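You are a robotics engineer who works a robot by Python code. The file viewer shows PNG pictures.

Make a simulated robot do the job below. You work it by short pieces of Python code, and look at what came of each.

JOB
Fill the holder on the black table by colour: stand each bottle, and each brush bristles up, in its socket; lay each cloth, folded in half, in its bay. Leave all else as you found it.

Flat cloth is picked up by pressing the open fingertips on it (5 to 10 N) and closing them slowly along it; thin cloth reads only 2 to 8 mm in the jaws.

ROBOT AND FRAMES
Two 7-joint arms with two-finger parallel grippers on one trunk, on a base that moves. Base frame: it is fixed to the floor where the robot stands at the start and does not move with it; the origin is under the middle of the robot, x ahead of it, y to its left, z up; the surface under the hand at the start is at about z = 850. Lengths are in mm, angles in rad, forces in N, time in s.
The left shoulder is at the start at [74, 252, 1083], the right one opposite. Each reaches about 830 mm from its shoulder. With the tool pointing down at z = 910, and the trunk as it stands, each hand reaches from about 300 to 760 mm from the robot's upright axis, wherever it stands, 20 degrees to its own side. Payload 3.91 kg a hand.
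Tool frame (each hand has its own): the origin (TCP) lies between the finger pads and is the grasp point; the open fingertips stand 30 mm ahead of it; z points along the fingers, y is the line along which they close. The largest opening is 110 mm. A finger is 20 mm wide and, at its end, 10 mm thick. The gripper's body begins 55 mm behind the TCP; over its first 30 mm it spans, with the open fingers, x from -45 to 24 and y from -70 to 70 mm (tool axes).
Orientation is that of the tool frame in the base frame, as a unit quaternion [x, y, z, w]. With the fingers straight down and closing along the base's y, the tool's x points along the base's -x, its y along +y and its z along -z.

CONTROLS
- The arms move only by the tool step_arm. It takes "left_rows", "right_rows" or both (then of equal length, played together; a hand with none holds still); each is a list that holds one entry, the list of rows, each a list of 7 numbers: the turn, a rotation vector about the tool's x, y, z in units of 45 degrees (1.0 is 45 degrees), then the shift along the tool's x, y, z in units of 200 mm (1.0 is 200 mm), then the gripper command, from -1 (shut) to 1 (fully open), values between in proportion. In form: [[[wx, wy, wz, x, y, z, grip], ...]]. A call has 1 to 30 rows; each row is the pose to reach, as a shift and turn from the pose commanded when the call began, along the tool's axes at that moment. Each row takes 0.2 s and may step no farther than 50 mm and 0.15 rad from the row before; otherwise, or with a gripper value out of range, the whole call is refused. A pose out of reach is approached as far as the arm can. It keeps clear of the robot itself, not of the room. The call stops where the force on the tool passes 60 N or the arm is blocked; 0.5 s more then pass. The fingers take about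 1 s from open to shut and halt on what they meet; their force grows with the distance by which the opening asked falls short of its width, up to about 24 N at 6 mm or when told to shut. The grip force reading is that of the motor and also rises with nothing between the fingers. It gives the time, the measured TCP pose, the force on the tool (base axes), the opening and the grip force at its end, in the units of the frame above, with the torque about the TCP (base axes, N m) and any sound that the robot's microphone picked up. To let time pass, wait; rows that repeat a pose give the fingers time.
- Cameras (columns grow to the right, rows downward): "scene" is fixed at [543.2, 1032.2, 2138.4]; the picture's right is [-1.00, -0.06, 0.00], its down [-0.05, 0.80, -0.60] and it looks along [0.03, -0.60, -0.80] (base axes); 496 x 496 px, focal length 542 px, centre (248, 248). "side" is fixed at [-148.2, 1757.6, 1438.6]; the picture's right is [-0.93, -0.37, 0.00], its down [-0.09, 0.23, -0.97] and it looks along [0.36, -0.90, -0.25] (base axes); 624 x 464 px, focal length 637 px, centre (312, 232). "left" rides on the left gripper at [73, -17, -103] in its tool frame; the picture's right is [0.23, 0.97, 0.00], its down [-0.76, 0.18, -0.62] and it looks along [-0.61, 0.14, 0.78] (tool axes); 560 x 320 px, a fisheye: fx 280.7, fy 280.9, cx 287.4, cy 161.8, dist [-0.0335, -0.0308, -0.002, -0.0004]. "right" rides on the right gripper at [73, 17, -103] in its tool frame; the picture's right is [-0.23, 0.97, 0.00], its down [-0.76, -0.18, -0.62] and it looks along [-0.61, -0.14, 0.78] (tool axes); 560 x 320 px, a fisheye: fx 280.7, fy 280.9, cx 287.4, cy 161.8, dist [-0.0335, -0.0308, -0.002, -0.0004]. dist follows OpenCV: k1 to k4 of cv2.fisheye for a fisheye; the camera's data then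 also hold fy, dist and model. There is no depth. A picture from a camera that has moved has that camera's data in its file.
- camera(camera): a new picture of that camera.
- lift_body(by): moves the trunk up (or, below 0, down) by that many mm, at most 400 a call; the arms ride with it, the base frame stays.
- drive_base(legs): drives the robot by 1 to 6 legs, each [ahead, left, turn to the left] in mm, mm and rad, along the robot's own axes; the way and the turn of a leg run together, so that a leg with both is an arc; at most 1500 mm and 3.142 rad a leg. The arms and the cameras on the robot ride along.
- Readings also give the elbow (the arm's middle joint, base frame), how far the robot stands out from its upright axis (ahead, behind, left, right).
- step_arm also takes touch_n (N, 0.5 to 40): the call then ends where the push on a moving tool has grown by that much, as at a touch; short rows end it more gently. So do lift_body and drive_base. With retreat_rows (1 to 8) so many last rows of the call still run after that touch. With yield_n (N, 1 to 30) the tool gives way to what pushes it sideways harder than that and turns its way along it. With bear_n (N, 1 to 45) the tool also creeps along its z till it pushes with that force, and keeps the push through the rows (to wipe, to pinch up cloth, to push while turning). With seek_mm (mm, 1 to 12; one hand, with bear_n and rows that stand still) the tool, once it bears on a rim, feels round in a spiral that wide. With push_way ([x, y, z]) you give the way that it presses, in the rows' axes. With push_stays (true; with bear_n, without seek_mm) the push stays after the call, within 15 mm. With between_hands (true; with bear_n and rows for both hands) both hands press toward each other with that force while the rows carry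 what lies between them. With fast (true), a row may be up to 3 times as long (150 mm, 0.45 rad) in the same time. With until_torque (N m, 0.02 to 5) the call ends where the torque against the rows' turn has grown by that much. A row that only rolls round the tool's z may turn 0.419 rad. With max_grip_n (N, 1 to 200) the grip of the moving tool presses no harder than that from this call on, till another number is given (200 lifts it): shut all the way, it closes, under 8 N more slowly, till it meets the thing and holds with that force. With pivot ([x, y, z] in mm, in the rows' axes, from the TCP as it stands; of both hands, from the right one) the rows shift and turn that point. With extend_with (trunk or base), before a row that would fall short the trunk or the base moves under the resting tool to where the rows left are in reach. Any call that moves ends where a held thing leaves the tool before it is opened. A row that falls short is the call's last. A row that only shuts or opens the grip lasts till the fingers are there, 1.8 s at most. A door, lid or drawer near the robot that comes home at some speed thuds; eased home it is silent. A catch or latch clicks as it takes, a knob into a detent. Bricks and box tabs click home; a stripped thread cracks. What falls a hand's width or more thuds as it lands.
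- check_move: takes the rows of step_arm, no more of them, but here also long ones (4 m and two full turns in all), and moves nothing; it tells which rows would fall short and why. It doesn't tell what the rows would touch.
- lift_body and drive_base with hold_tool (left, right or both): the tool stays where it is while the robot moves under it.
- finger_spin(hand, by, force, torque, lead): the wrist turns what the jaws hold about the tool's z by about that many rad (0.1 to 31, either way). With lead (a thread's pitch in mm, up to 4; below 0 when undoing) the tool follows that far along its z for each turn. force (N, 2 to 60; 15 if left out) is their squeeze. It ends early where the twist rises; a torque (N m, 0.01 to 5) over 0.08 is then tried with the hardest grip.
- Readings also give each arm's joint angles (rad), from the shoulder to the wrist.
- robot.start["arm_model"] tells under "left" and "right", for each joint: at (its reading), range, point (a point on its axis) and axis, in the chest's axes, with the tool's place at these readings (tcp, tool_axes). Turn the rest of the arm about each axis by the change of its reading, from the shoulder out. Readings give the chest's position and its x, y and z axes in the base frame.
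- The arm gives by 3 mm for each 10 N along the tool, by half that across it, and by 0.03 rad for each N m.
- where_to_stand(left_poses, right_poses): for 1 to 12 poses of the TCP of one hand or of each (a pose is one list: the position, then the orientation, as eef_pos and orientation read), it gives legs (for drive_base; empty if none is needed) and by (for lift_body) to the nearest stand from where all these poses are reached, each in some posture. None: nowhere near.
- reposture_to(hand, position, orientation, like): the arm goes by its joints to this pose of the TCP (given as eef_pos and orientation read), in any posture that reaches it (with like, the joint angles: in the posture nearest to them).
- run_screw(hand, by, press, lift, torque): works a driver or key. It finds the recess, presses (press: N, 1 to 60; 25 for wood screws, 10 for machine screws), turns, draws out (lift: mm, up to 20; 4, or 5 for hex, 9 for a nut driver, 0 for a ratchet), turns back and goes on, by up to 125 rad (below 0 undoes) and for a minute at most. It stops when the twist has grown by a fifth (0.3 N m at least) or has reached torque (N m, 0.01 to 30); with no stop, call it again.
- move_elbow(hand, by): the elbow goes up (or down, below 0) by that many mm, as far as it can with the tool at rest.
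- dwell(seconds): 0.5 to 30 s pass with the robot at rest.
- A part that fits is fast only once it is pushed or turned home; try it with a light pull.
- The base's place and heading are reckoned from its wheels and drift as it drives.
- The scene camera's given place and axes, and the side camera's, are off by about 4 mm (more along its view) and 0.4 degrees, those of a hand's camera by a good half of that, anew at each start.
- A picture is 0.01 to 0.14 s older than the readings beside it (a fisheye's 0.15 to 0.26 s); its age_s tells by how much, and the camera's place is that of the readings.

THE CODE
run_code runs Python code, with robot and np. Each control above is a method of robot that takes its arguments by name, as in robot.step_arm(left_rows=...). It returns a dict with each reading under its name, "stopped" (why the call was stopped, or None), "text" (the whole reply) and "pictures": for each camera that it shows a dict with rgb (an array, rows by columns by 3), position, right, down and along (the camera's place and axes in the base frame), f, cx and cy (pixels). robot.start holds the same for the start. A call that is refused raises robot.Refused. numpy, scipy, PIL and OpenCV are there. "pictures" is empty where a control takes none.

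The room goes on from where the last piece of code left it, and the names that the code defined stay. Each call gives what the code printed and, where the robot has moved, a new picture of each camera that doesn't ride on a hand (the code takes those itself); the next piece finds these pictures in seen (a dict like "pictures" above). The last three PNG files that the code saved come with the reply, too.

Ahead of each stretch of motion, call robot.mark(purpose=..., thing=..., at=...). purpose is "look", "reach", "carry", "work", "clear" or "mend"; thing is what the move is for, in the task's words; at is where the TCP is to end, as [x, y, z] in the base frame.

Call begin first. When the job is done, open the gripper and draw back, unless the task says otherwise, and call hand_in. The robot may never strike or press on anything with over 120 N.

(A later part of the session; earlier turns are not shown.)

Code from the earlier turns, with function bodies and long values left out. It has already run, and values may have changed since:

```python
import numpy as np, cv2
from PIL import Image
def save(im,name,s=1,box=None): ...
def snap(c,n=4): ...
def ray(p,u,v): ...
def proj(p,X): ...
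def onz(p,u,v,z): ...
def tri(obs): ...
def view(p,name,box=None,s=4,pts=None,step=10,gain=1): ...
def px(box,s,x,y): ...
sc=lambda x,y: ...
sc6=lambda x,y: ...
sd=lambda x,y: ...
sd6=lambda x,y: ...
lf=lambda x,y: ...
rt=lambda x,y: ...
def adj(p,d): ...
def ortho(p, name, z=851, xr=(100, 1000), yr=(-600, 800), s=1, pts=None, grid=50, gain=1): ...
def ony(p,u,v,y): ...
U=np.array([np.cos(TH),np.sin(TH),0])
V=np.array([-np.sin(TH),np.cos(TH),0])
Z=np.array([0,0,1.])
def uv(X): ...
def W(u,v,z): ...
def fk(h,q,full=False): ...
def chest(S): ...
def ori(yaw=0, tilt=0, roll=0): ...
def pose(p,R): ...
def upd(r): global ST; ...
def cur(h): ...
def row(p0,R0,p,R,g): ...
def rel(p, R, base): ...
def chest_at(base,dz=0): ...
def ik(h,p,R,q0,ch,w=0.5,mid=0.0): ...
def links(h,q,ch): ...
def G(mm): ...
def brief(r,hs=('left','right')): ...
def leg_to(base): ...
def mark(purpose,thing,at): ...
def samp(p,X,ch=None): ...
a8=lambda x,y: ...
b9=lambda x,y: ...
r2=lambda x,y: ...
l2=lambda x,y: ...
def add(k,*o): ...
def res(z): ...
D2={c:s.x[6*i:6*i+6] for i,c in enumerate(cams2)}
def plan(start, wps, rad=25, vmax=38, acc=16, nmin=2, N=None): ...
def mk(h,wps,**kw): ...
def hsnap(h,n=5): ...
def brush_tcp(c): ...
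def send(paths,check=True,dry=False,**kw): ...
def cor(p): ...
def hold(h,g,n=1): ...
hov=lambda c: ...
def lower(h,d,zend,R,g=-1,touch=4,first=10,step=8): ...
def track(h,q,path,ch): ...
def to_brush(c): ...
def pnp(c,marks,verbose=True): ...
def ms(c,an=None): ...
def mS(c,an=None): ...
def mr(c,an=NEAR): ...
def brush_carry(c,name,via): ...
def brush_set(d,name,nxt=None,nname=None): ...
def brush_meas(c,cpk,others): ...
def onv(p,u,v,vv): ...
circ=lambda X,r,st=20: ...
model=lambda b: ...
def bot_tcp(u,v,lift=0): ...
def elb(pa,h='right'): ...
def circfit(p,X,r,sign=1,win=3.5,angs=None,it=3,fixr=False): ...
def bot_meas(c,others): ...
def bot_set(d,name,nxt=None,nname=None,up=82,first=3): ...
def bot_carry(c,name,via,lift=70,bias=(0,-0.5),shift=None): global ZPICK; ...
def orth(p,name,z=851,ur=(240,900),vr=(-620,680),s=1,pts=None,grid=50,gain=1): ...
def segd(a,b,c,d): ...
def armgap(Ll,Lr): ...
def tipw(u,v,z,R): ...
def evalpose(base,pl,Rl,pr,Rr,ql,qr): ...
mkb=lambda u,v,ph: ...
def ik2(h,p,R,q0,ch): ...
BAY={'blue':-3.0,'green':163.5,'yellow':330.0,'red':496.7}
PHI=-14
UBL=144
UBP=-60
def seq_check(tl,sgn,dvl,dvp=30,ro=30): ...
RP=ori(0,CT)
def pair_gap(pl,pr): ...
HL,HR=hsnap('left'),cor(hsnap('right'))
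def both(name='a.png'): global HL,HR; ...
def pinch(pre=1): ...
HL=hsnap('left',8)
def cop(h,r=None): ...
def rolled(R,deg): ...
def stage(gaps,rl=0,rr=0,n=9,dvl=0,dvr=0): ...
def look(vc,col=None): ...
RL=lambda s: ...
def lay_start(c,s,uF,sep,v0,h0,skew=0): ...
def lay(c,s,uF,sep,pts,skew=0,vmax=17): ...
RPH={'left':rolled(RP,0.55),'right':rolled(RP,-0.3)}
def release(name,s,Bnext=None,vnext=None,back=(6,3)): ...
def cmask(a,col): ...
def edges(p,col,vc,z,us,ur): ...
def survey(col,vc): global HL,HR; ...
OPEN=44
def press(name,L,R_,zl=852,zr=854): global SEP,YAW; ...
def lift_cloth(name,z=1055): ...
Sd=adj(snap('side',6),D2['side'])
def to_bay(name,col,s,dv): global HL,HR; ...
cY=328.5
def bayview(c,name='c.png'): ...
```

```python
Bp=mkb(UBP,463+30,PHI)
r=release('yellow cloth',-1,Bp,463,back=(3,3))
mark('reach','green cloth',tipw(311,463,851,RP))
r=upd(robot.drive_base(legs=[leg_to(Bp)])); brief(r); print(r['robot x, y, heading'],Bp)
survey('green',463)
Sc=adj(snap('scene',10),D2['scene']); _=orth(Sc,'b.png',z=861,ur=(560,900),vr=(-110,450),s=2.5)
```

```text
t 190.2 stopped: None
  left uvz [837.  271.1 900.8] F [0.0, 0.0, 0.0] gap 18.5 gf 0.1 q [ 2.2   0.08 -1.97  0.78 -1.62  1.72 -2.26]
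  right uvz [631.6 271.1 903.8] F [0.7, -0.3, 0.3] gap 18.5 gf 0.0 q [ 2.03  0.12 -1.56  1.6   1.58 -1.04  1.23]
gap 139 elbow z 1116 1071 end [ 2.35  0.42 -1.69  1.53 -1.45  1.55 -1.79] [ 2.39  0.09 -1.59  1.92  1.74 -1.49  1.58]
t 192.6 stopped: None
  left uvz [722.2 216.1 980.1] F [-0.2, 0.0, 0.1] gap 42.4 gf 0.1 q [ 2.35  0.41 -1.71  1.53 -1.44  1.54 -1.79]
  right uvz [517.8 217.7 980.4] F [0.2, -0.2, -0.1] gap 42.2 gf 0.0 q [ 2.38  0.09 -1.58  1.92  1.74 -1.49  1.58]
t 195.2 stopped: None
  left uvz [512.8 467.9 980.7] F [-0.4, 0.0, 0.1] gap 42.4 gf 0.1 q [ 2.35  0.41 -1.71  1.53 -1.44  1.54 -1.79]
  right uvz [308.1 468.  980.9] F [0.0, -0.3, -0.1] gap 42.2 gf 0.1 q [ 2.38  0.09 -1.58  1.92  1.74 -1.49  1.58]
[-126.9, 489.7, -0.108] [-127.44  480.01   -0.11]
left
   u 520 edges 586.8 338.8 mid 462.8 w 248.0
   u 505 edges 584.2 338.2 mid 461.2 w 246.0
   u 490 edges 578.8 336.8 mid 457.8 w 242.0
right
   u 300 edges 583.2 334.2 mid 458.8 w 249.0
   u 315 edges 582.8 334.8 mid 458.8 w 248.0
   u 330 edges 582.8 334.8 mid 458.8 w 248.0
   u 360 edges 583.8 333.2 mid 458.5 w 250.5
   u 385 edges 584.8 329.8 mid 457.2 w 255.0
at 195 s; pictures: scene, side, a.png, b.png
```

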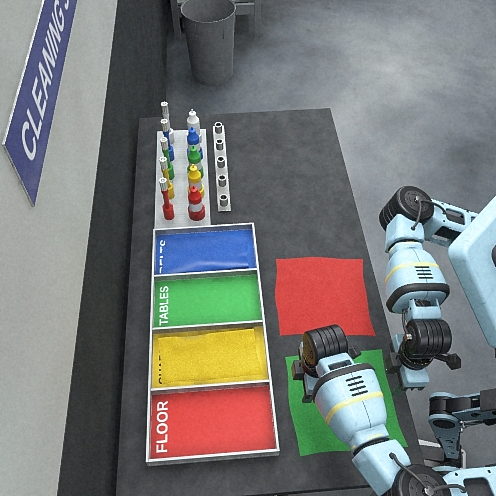

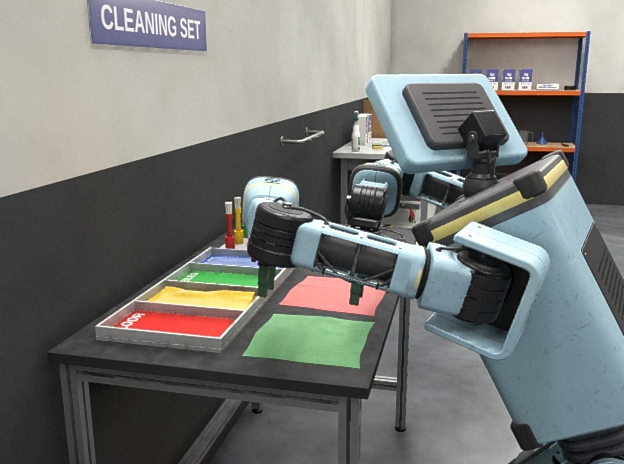

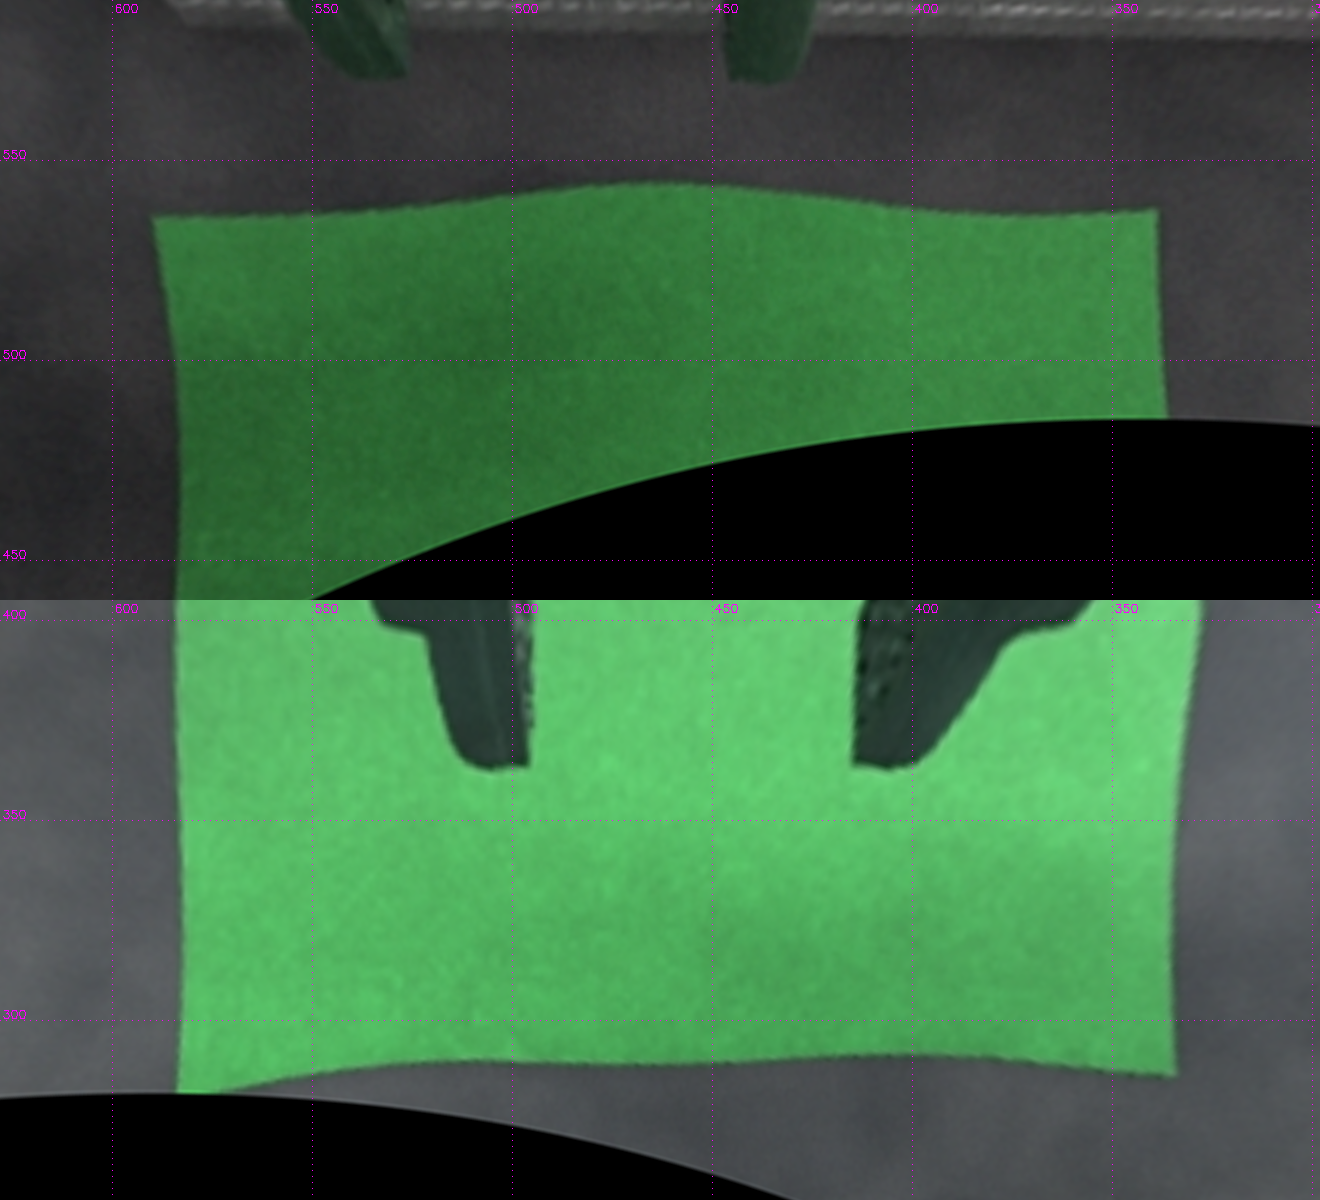

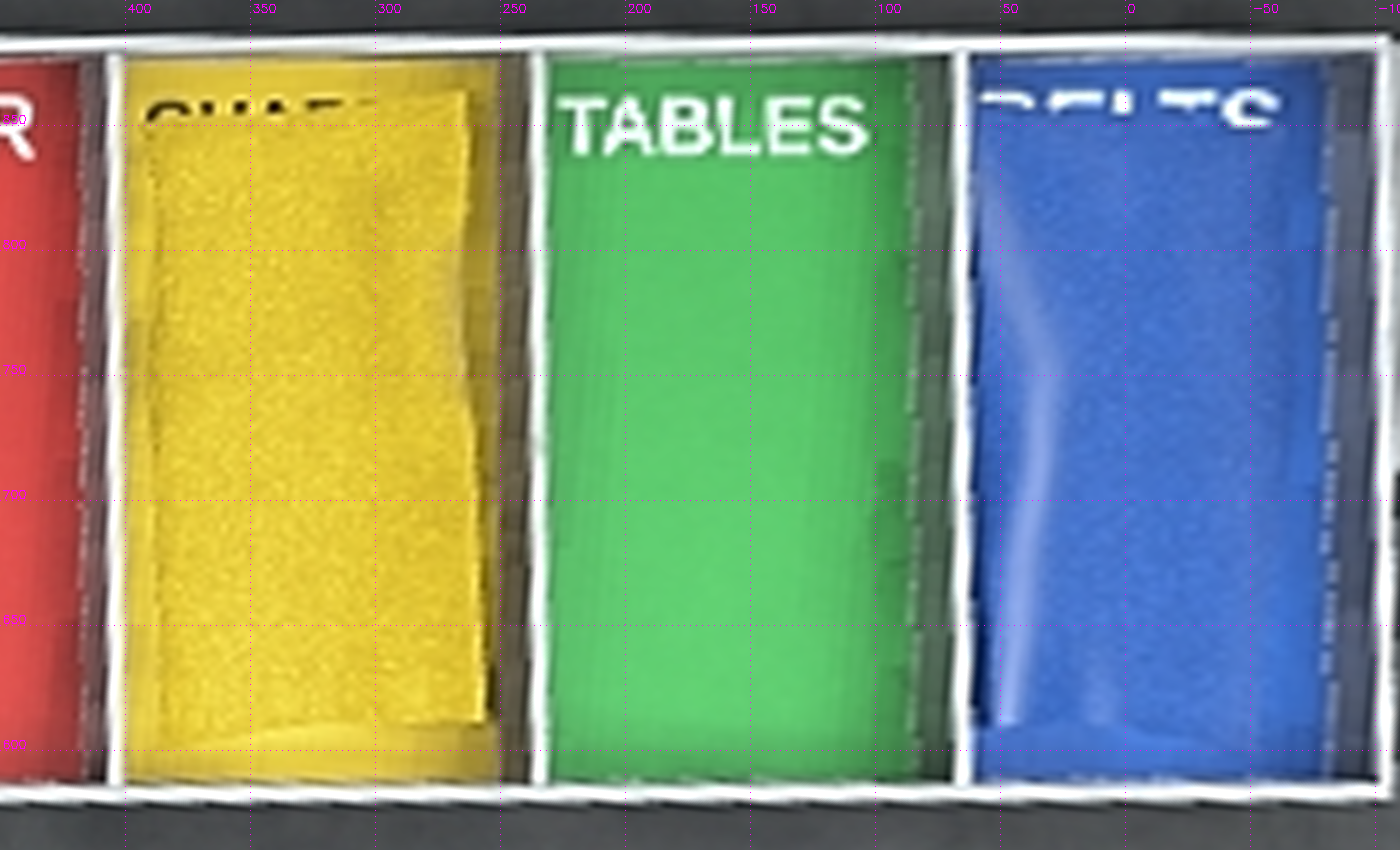

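```python
def pinch_all():
    gs=[44,44,44,44,38,32,26,20,14,0]
    r=stage(gs,n=7.5)
    for k in range(2):
        if r['stopped'] and max(r['left_finger_gap'],r['right_finger_gap'])>7:
            g=max(r['left_finger_gap'],r['right_finger_gap']); r=stage([g]+[x for x in gs if x<g-4],n=7.5)
    return r
press('green cloth',(519,462.7),(313,458.8))
r=pinch_all()
look(461)
```

```text
t 196.9 stopped: None
  left uvz [516.  462.  881.4] F [-0.3, -0.5, 0.4] gap 42.4 gf 0.1 q [ 2.19  0.4  -1.78  1.53 -1.58  1.39 -1.75]
  right uvz [310.  459.1 883.2] F [0.1, -0.1, 0.1] gap 42.2 gf 0.0 q [ 2.23  0.1  -1.76  1.96  1.53 -1.37  1.61]
t 199.4 stopped: None
  left uvz [515.9 461.3 878.1] F [0.8, -1.6, 7.0] gap 2.5 gf 20.5 q [ 2.18  0.39 -1.78  1.52 -1.58  1.39 -1.74]
  right uvz [310.4 458.8 880.1] F [0.5, -0.1, 7.4] gap 2.5 gf 13.0 q [ 2.22  0.1  -1.76  1.96  1.51 -1.36  1.6 ]
  ! left_mean force: [-0.49, 0.42, 6.37]
  ! right_mean force: [-0.31, -0.62, 6.3]
left F uvz [ 0.57 -1.7   7.  ] cop [-6.07  2.  ] tool y z 0.0077
right F uvz [ 0.48 -0.17  7.4 ] cop [-7.12  2.77] tool y z -0.0028
at 199 s; pictures: scene, side, c.png, a.png
```

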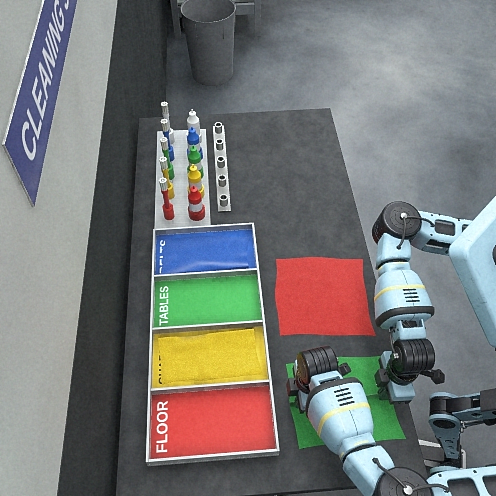

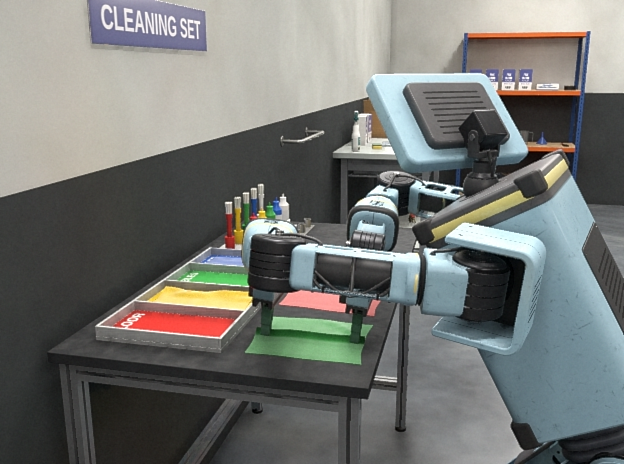

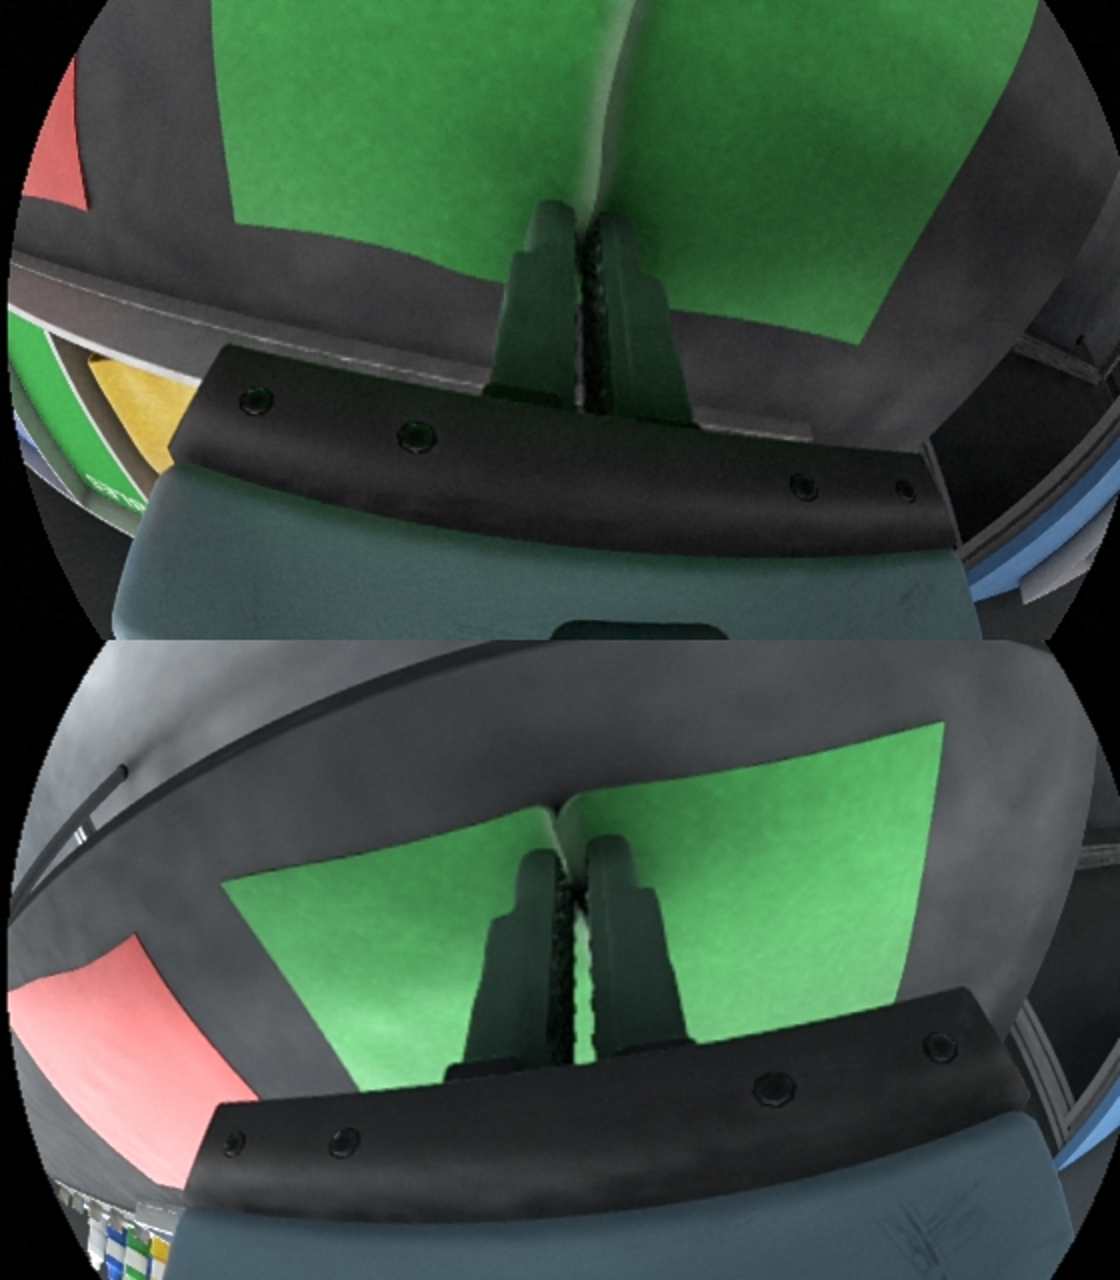

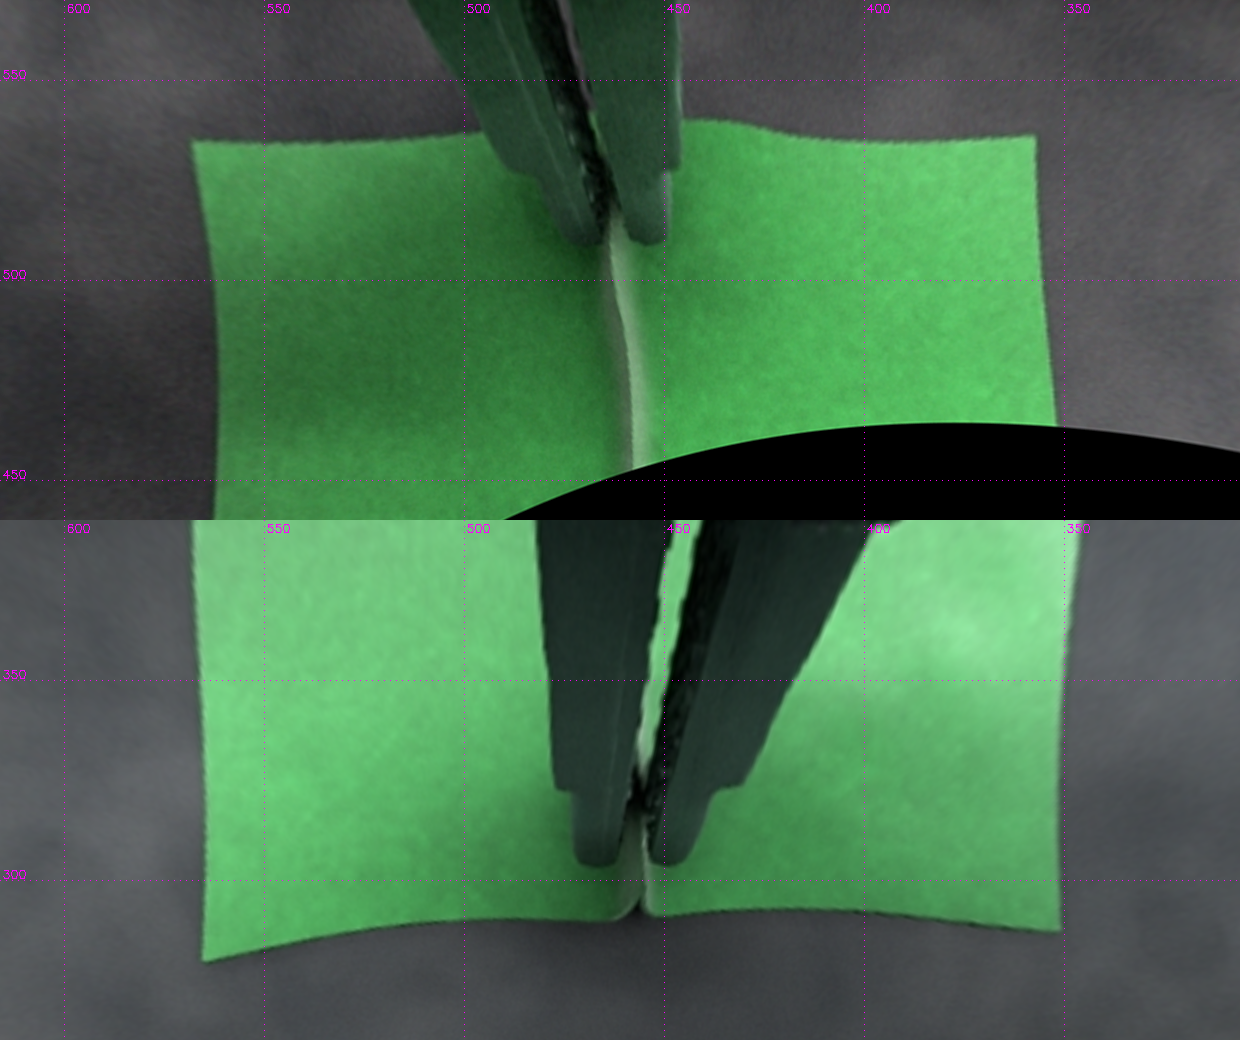

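```python
r=lift_cloth('green cloth')
Sd=adj(snap('side',4),D2['side']); view(Sd,'b.png',(220,220,420,370),5)
if all(1.8<r[h+'_finger_gap']<5 and r[h+'_grip_force']>6 for h in('left','right')) and not r['stopped']:
    to_bay('green cloth','green',1,120)
```

```text
t 201.8 stopped: None
  left uvz [ 515.8  461.4 1049.3] F [-0.1, 0.2, -0.2] gap 2.5 gf 20.6 q [ 2.43  0.38 -1.63  1.43 -1.38  1.65 -1.84]
  right uvz [ 311.6  460.9 1052. ] F [0.1, -0.4, 0.3] gap 2.3 gf 23.6 q [ 2.48  0.12 -1.47  1.85  1.87 -1.6   1.52]
t 204.3 stopped: None
  left uvz [ 721.2  252.  1049.5] F [-0.6, 0.1, -0.1] gap 2.5 gf 20.7 q [ 2.43  0.38 -1.63  1.43 -1.38  1.65 -1.84]
  right uvz [ 517.4  249.3 1052.4] F [-0.4, 0.0, 0.1] gap 2.3 gf 24.4 q [ 2.48  0.12 -1.47  1.85  1.87 -1.6   1.52]
[104.4, 304.7, -0.093] [103.51 300.66  -0.11]
at 205 s; pictures: scene, side, b.png, a.png
```

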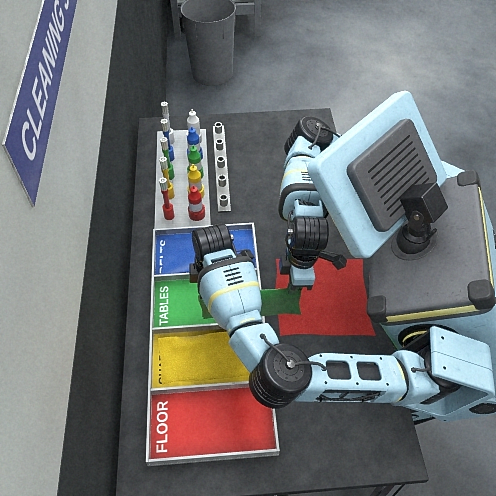

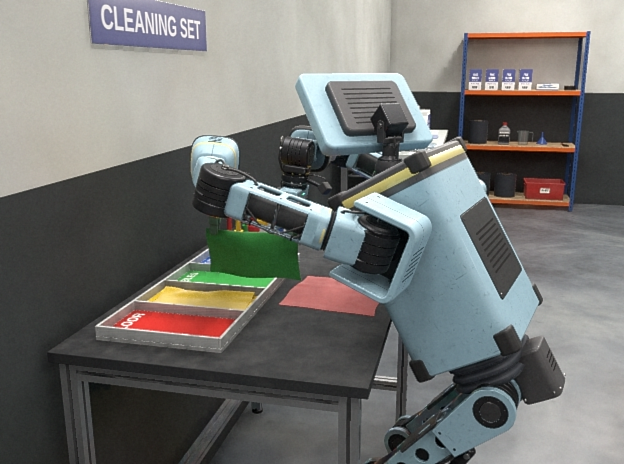

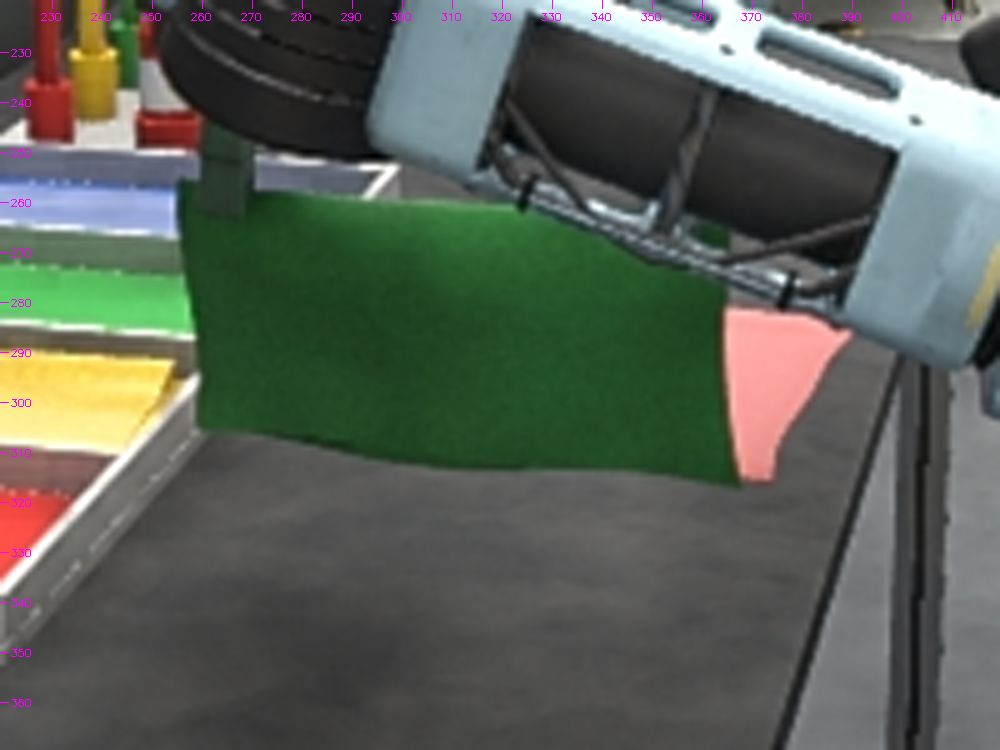

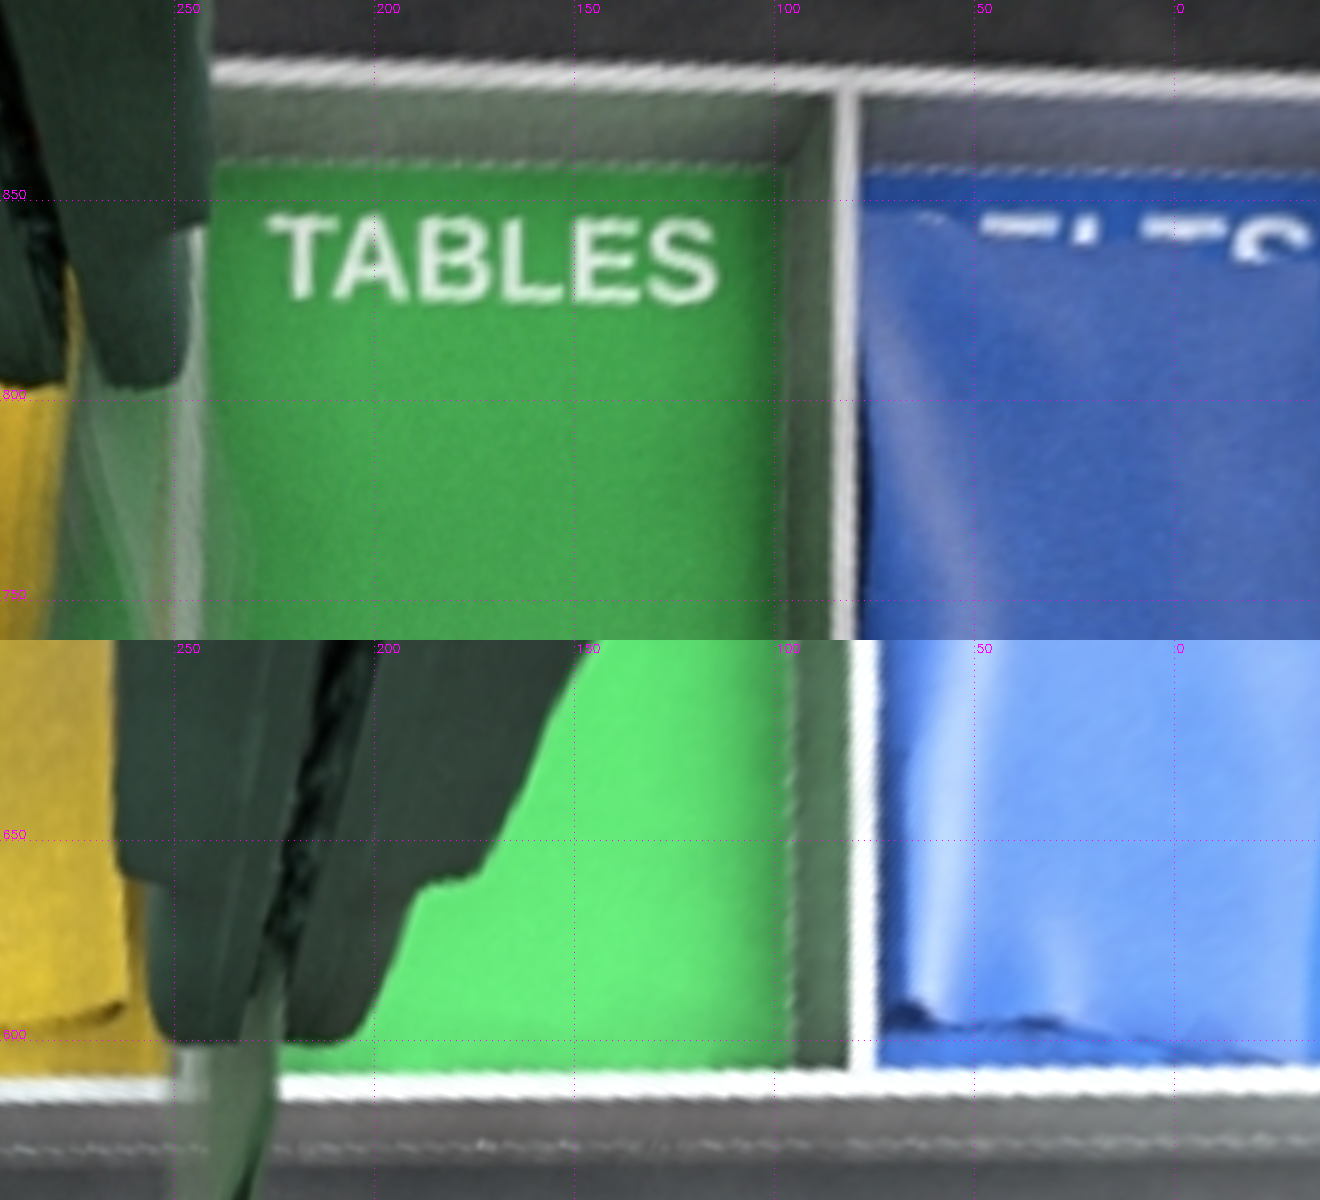

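```python
cG=162.8
r=lay_start(cG,1,839.5,204.3,-55,126,skew=1.5)
mark('work','green cloth',tipw(635,cG+43,875,RL(1)))
r=lay(cG,1,839.5,204.3,[(-44,106),(-23,83),(0,60),(23,37),(43,17)],skew=1.5)
both('a.png'); bayview(cG)
```

```text
gap 143 elbow z 1127 1211 end [ 2.19  0.06 -1.46  0.67 -1.34  1.25 -2.28] [ 2.47  0.1  -1.79  1.55  1.64 -1.84  1.1 ]
t 208.7 stopped: None
  left uvz [ 836.9  122.1 1005.7] F [-0.5, -0.1, 0.5] gap 2.5 gf 20.9 q [ 2.18  0.06 -1.45  0.68 -1.36  1.25 -2.28]
  right uvz [ 632.6  120.6 1009.3] F [-0.4, -0.3, -0.2] gap 2.3 gf 24.1 q [ 2.51  0.09 -1.83  1.55  1.67 -1.8   1.1 ]
gap 146 elbow z 1066 1151 end [ 2.    0.41 -1.5   1.1  -1.42  1.09 -2.26] [ 2.31 -0.21 -1.91  1.33  1.6  -1.72  1.22]
t 211.4 stopped: None
  left uvz [836.4 219.8 897. ] F [-0.5, 0.1, 0.4] gap 2.5 gf 20.4 q [ 2.    0.41 -1.48  1.1  -1.42  1.09 -2.25]
  right uvz [631.6 219.2 900.7] F [-0.2, -0.1, 0.5] gap 2.3 gf 24.4 q [ 2.32 -0.21 -1.92  1.34  1.61 -1.71  1.23]
at 211 s; pictures: scene, side, a.png, c.png
```

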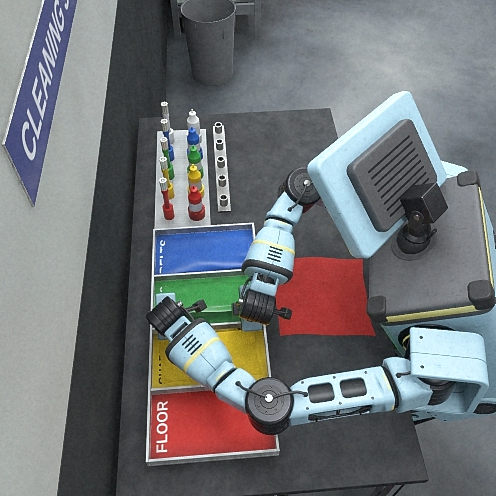

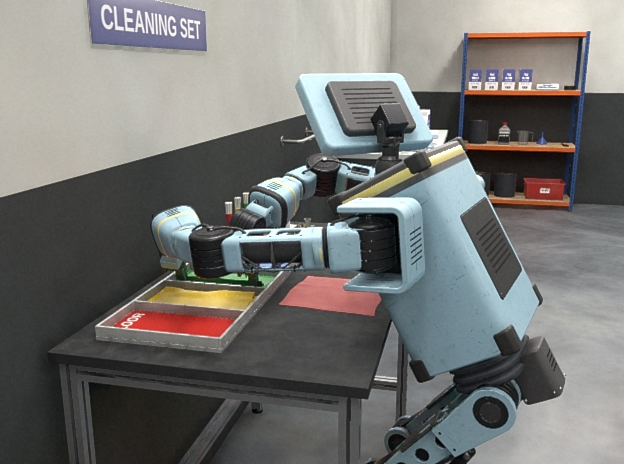

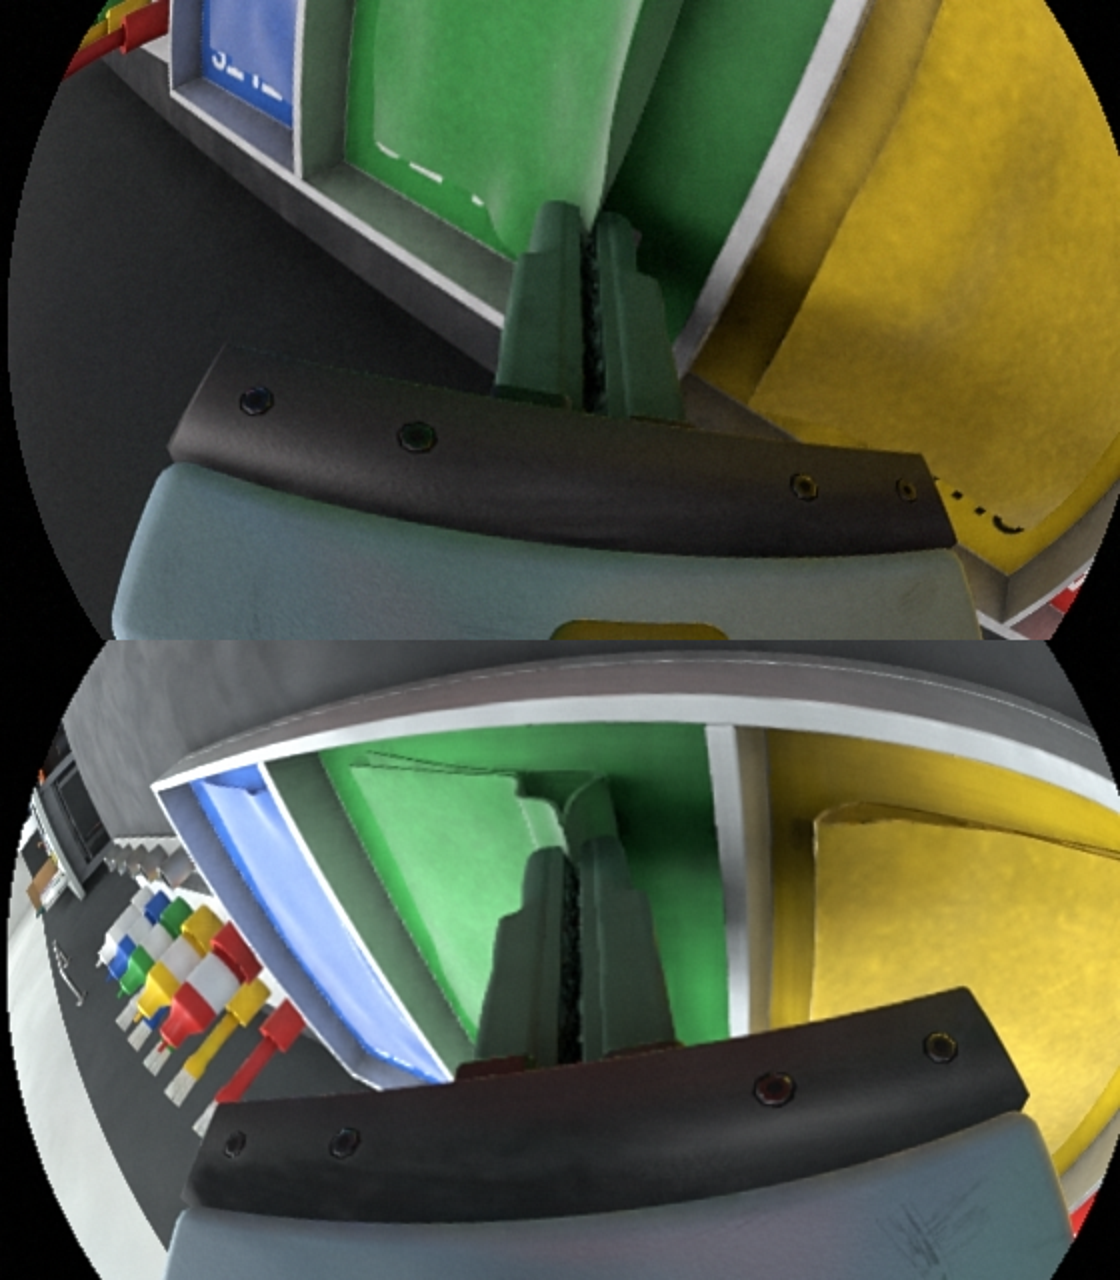

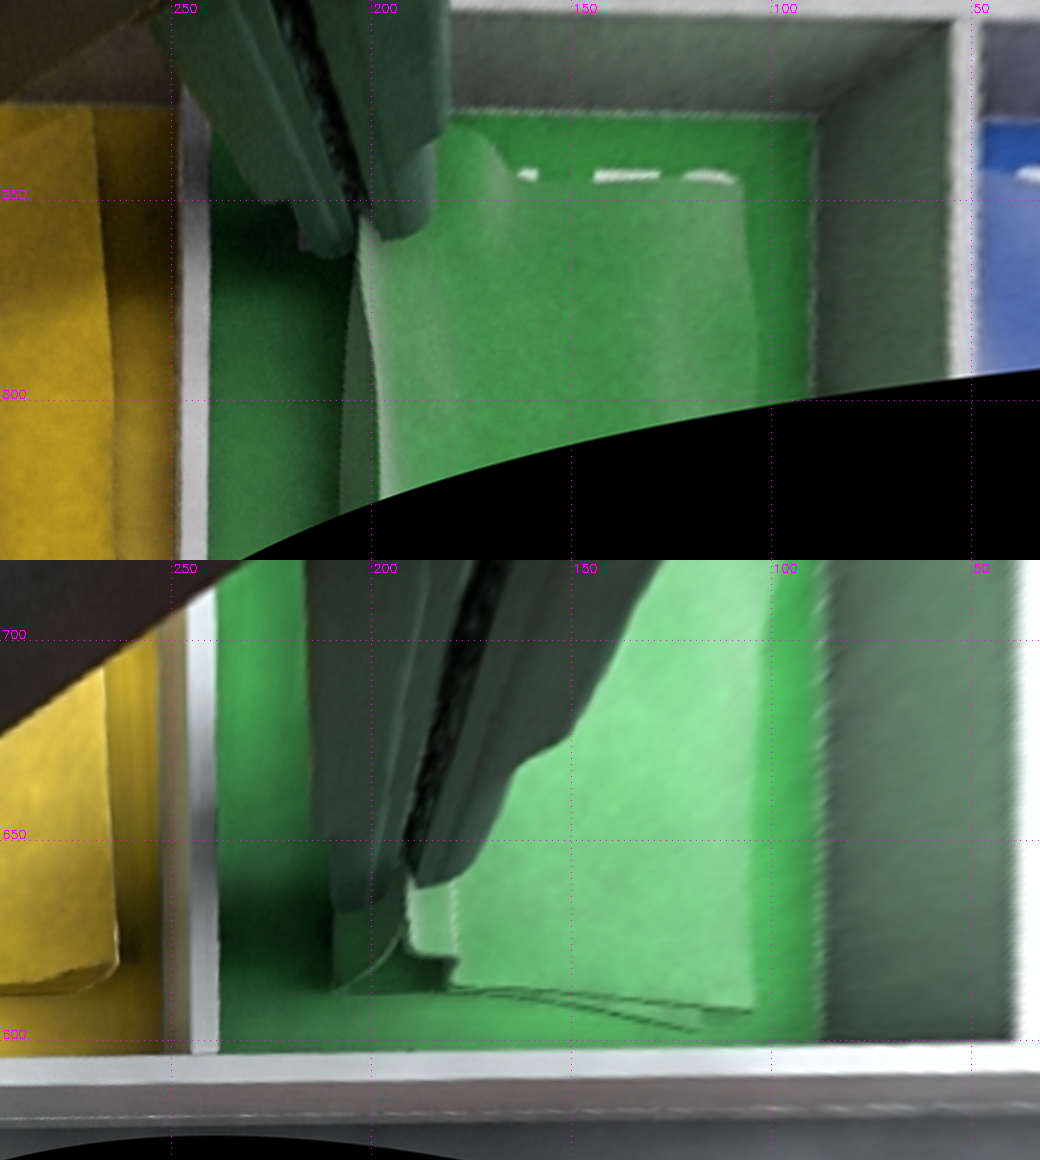

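```python
def release(name,s,Bnext=None,vnext=None,fwd=(-3,-3),up=4,final=None):
    R=RL(s); P={}
    mark('clear',name,cur('right')[0]-R[:,2]*60)
    for h,b in zip(('left','right'),fwd):
        p_=cur(h)[0]+V*s*b+Z*up; P[h]=[(p_,R,-1),(p_,R,G(16))]
    send(P,check=False)
    P={}
    for h,u in(('left',516),('right',311)):
        p_=cur(h)[0]
        if final: pe,Re,ge=final[h]
        else: pe,Re=rel(tipw(u,vnext,950,RPH[h]),RPH[h],Bnext); ge=G(OPEN)
        P[h]=[(p_-R[:,2]*38,R,G(18),15),(p_-R[:,2]*45+Z*35-U*15,R,G(24),25),(pe,Re,ge)]
    pl=mk('left',P['left'],vmax=34,acc=9); pr=mk('right',P['right'],vmax=34,acc=9); N=max(len(pl),len(pr))
    pl=mk('left',P['left'],N=N,vmax=34,acc=9); pr=mk('right',P['right'],N=N,vmax=34,acc=9)
    pair_gap(pl,pr)
    return send({'left':pl,'right':pr})
Bp=mkb(UBP,160+30,PHI)
r=release('green cloth',1,Bp,160,fwd=(4,5),up=7)
mark('reach','red cloth',tipw(311,166,851,RP))
r=upd(robot.drive_base(legs=[leg_to(Bp)])); brief(r); print(r['robot x, y, heading'],Bp)
survey('red',160)
Sc=adj(snap('scene',10),D2['scene']); _=orth(Sc,'b.png',z=861,ur=(560,900),vr=(-110,450),s=2.5)
```

```text
t 212.2 stopped: None
  left uvz [836.2 223.6 904.2] F [-0.2, 0.3, 0.3] gap 16.6 gf 0.1 q [ 2.01  0.42 -1.48  1.11 -1.43  1.1  -2.24]
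  right uvz [631.7 223.6 907.5] F [-0.3, -0.2, 0.2] gap 16.4 gf 0.0 q [ 2.3  -0.22 -1.88  1.32  1.6  -1.74  1.22]
gap 149 elbow z 1070 1152 end [ 2.31  0.43 -1.65  1.54 -1.49  1.57 -1.79] [ 2.35  0.08 -1.56  1.91  1.71 -1.53  1.58]
t 215.1 stopped: None
  left uvz [721.5 261.5 980.4] F [-0.1, 0.6, 0.1] gap 44.1 gf 0.0 q [ 2.33  0.43 -1.67  1.54 -1.47  1.56 -1.8 ]
  right uvz [516.4 258.7 980.2] F [0.0, -0.1, 0.0] gap 43.5 gf 0.1 q [ 2.3   0.08 -1.51  1.91  1.68 -1.58  1.58]
t 217.3 stopped: None
  left uvz [512.8 162.8 980.7] F [-0.1, 0.0, 0.0] gap 44.1 gf 0.1 q [ 2.33  0.43 -1.67  1.54 -1.47  1.56 -1.8 ]
  right uvz [307.8 162.5 980.3] F [0.1, 0.0, 0.1] gap 43.5 gf 0.2 q [ 2.3   0.08 -1.51  1.91  1.68 -1.58  1.59]
[-89.0, 185.3, -0.107] [-85.64 179.91  -0.11]
left
   u 520 edges 275.2 26.2 mid 150.8 w 249.0
   u 505 edges 274.8 27.2 mid 151.0 w 247.5
   u 490 edges 275.2 27.8 mid 151.5 w 247.5
right
   u 300 edges 293.2 42.2 mid 167.8 w 251.0
   u 315 edges 291.2 41.2 mid 166.2 w 250.0
   u 330 edges 289.8 39.2 mid 164.5 w 250.5
   u 360 edges 287.8 34.8 mid 161.2 w 253.0
   u 385 edges 286.8 29.2 mid 158.0 w 257.5
at 217 s; pictures: scene, side, a.png, b.png
```

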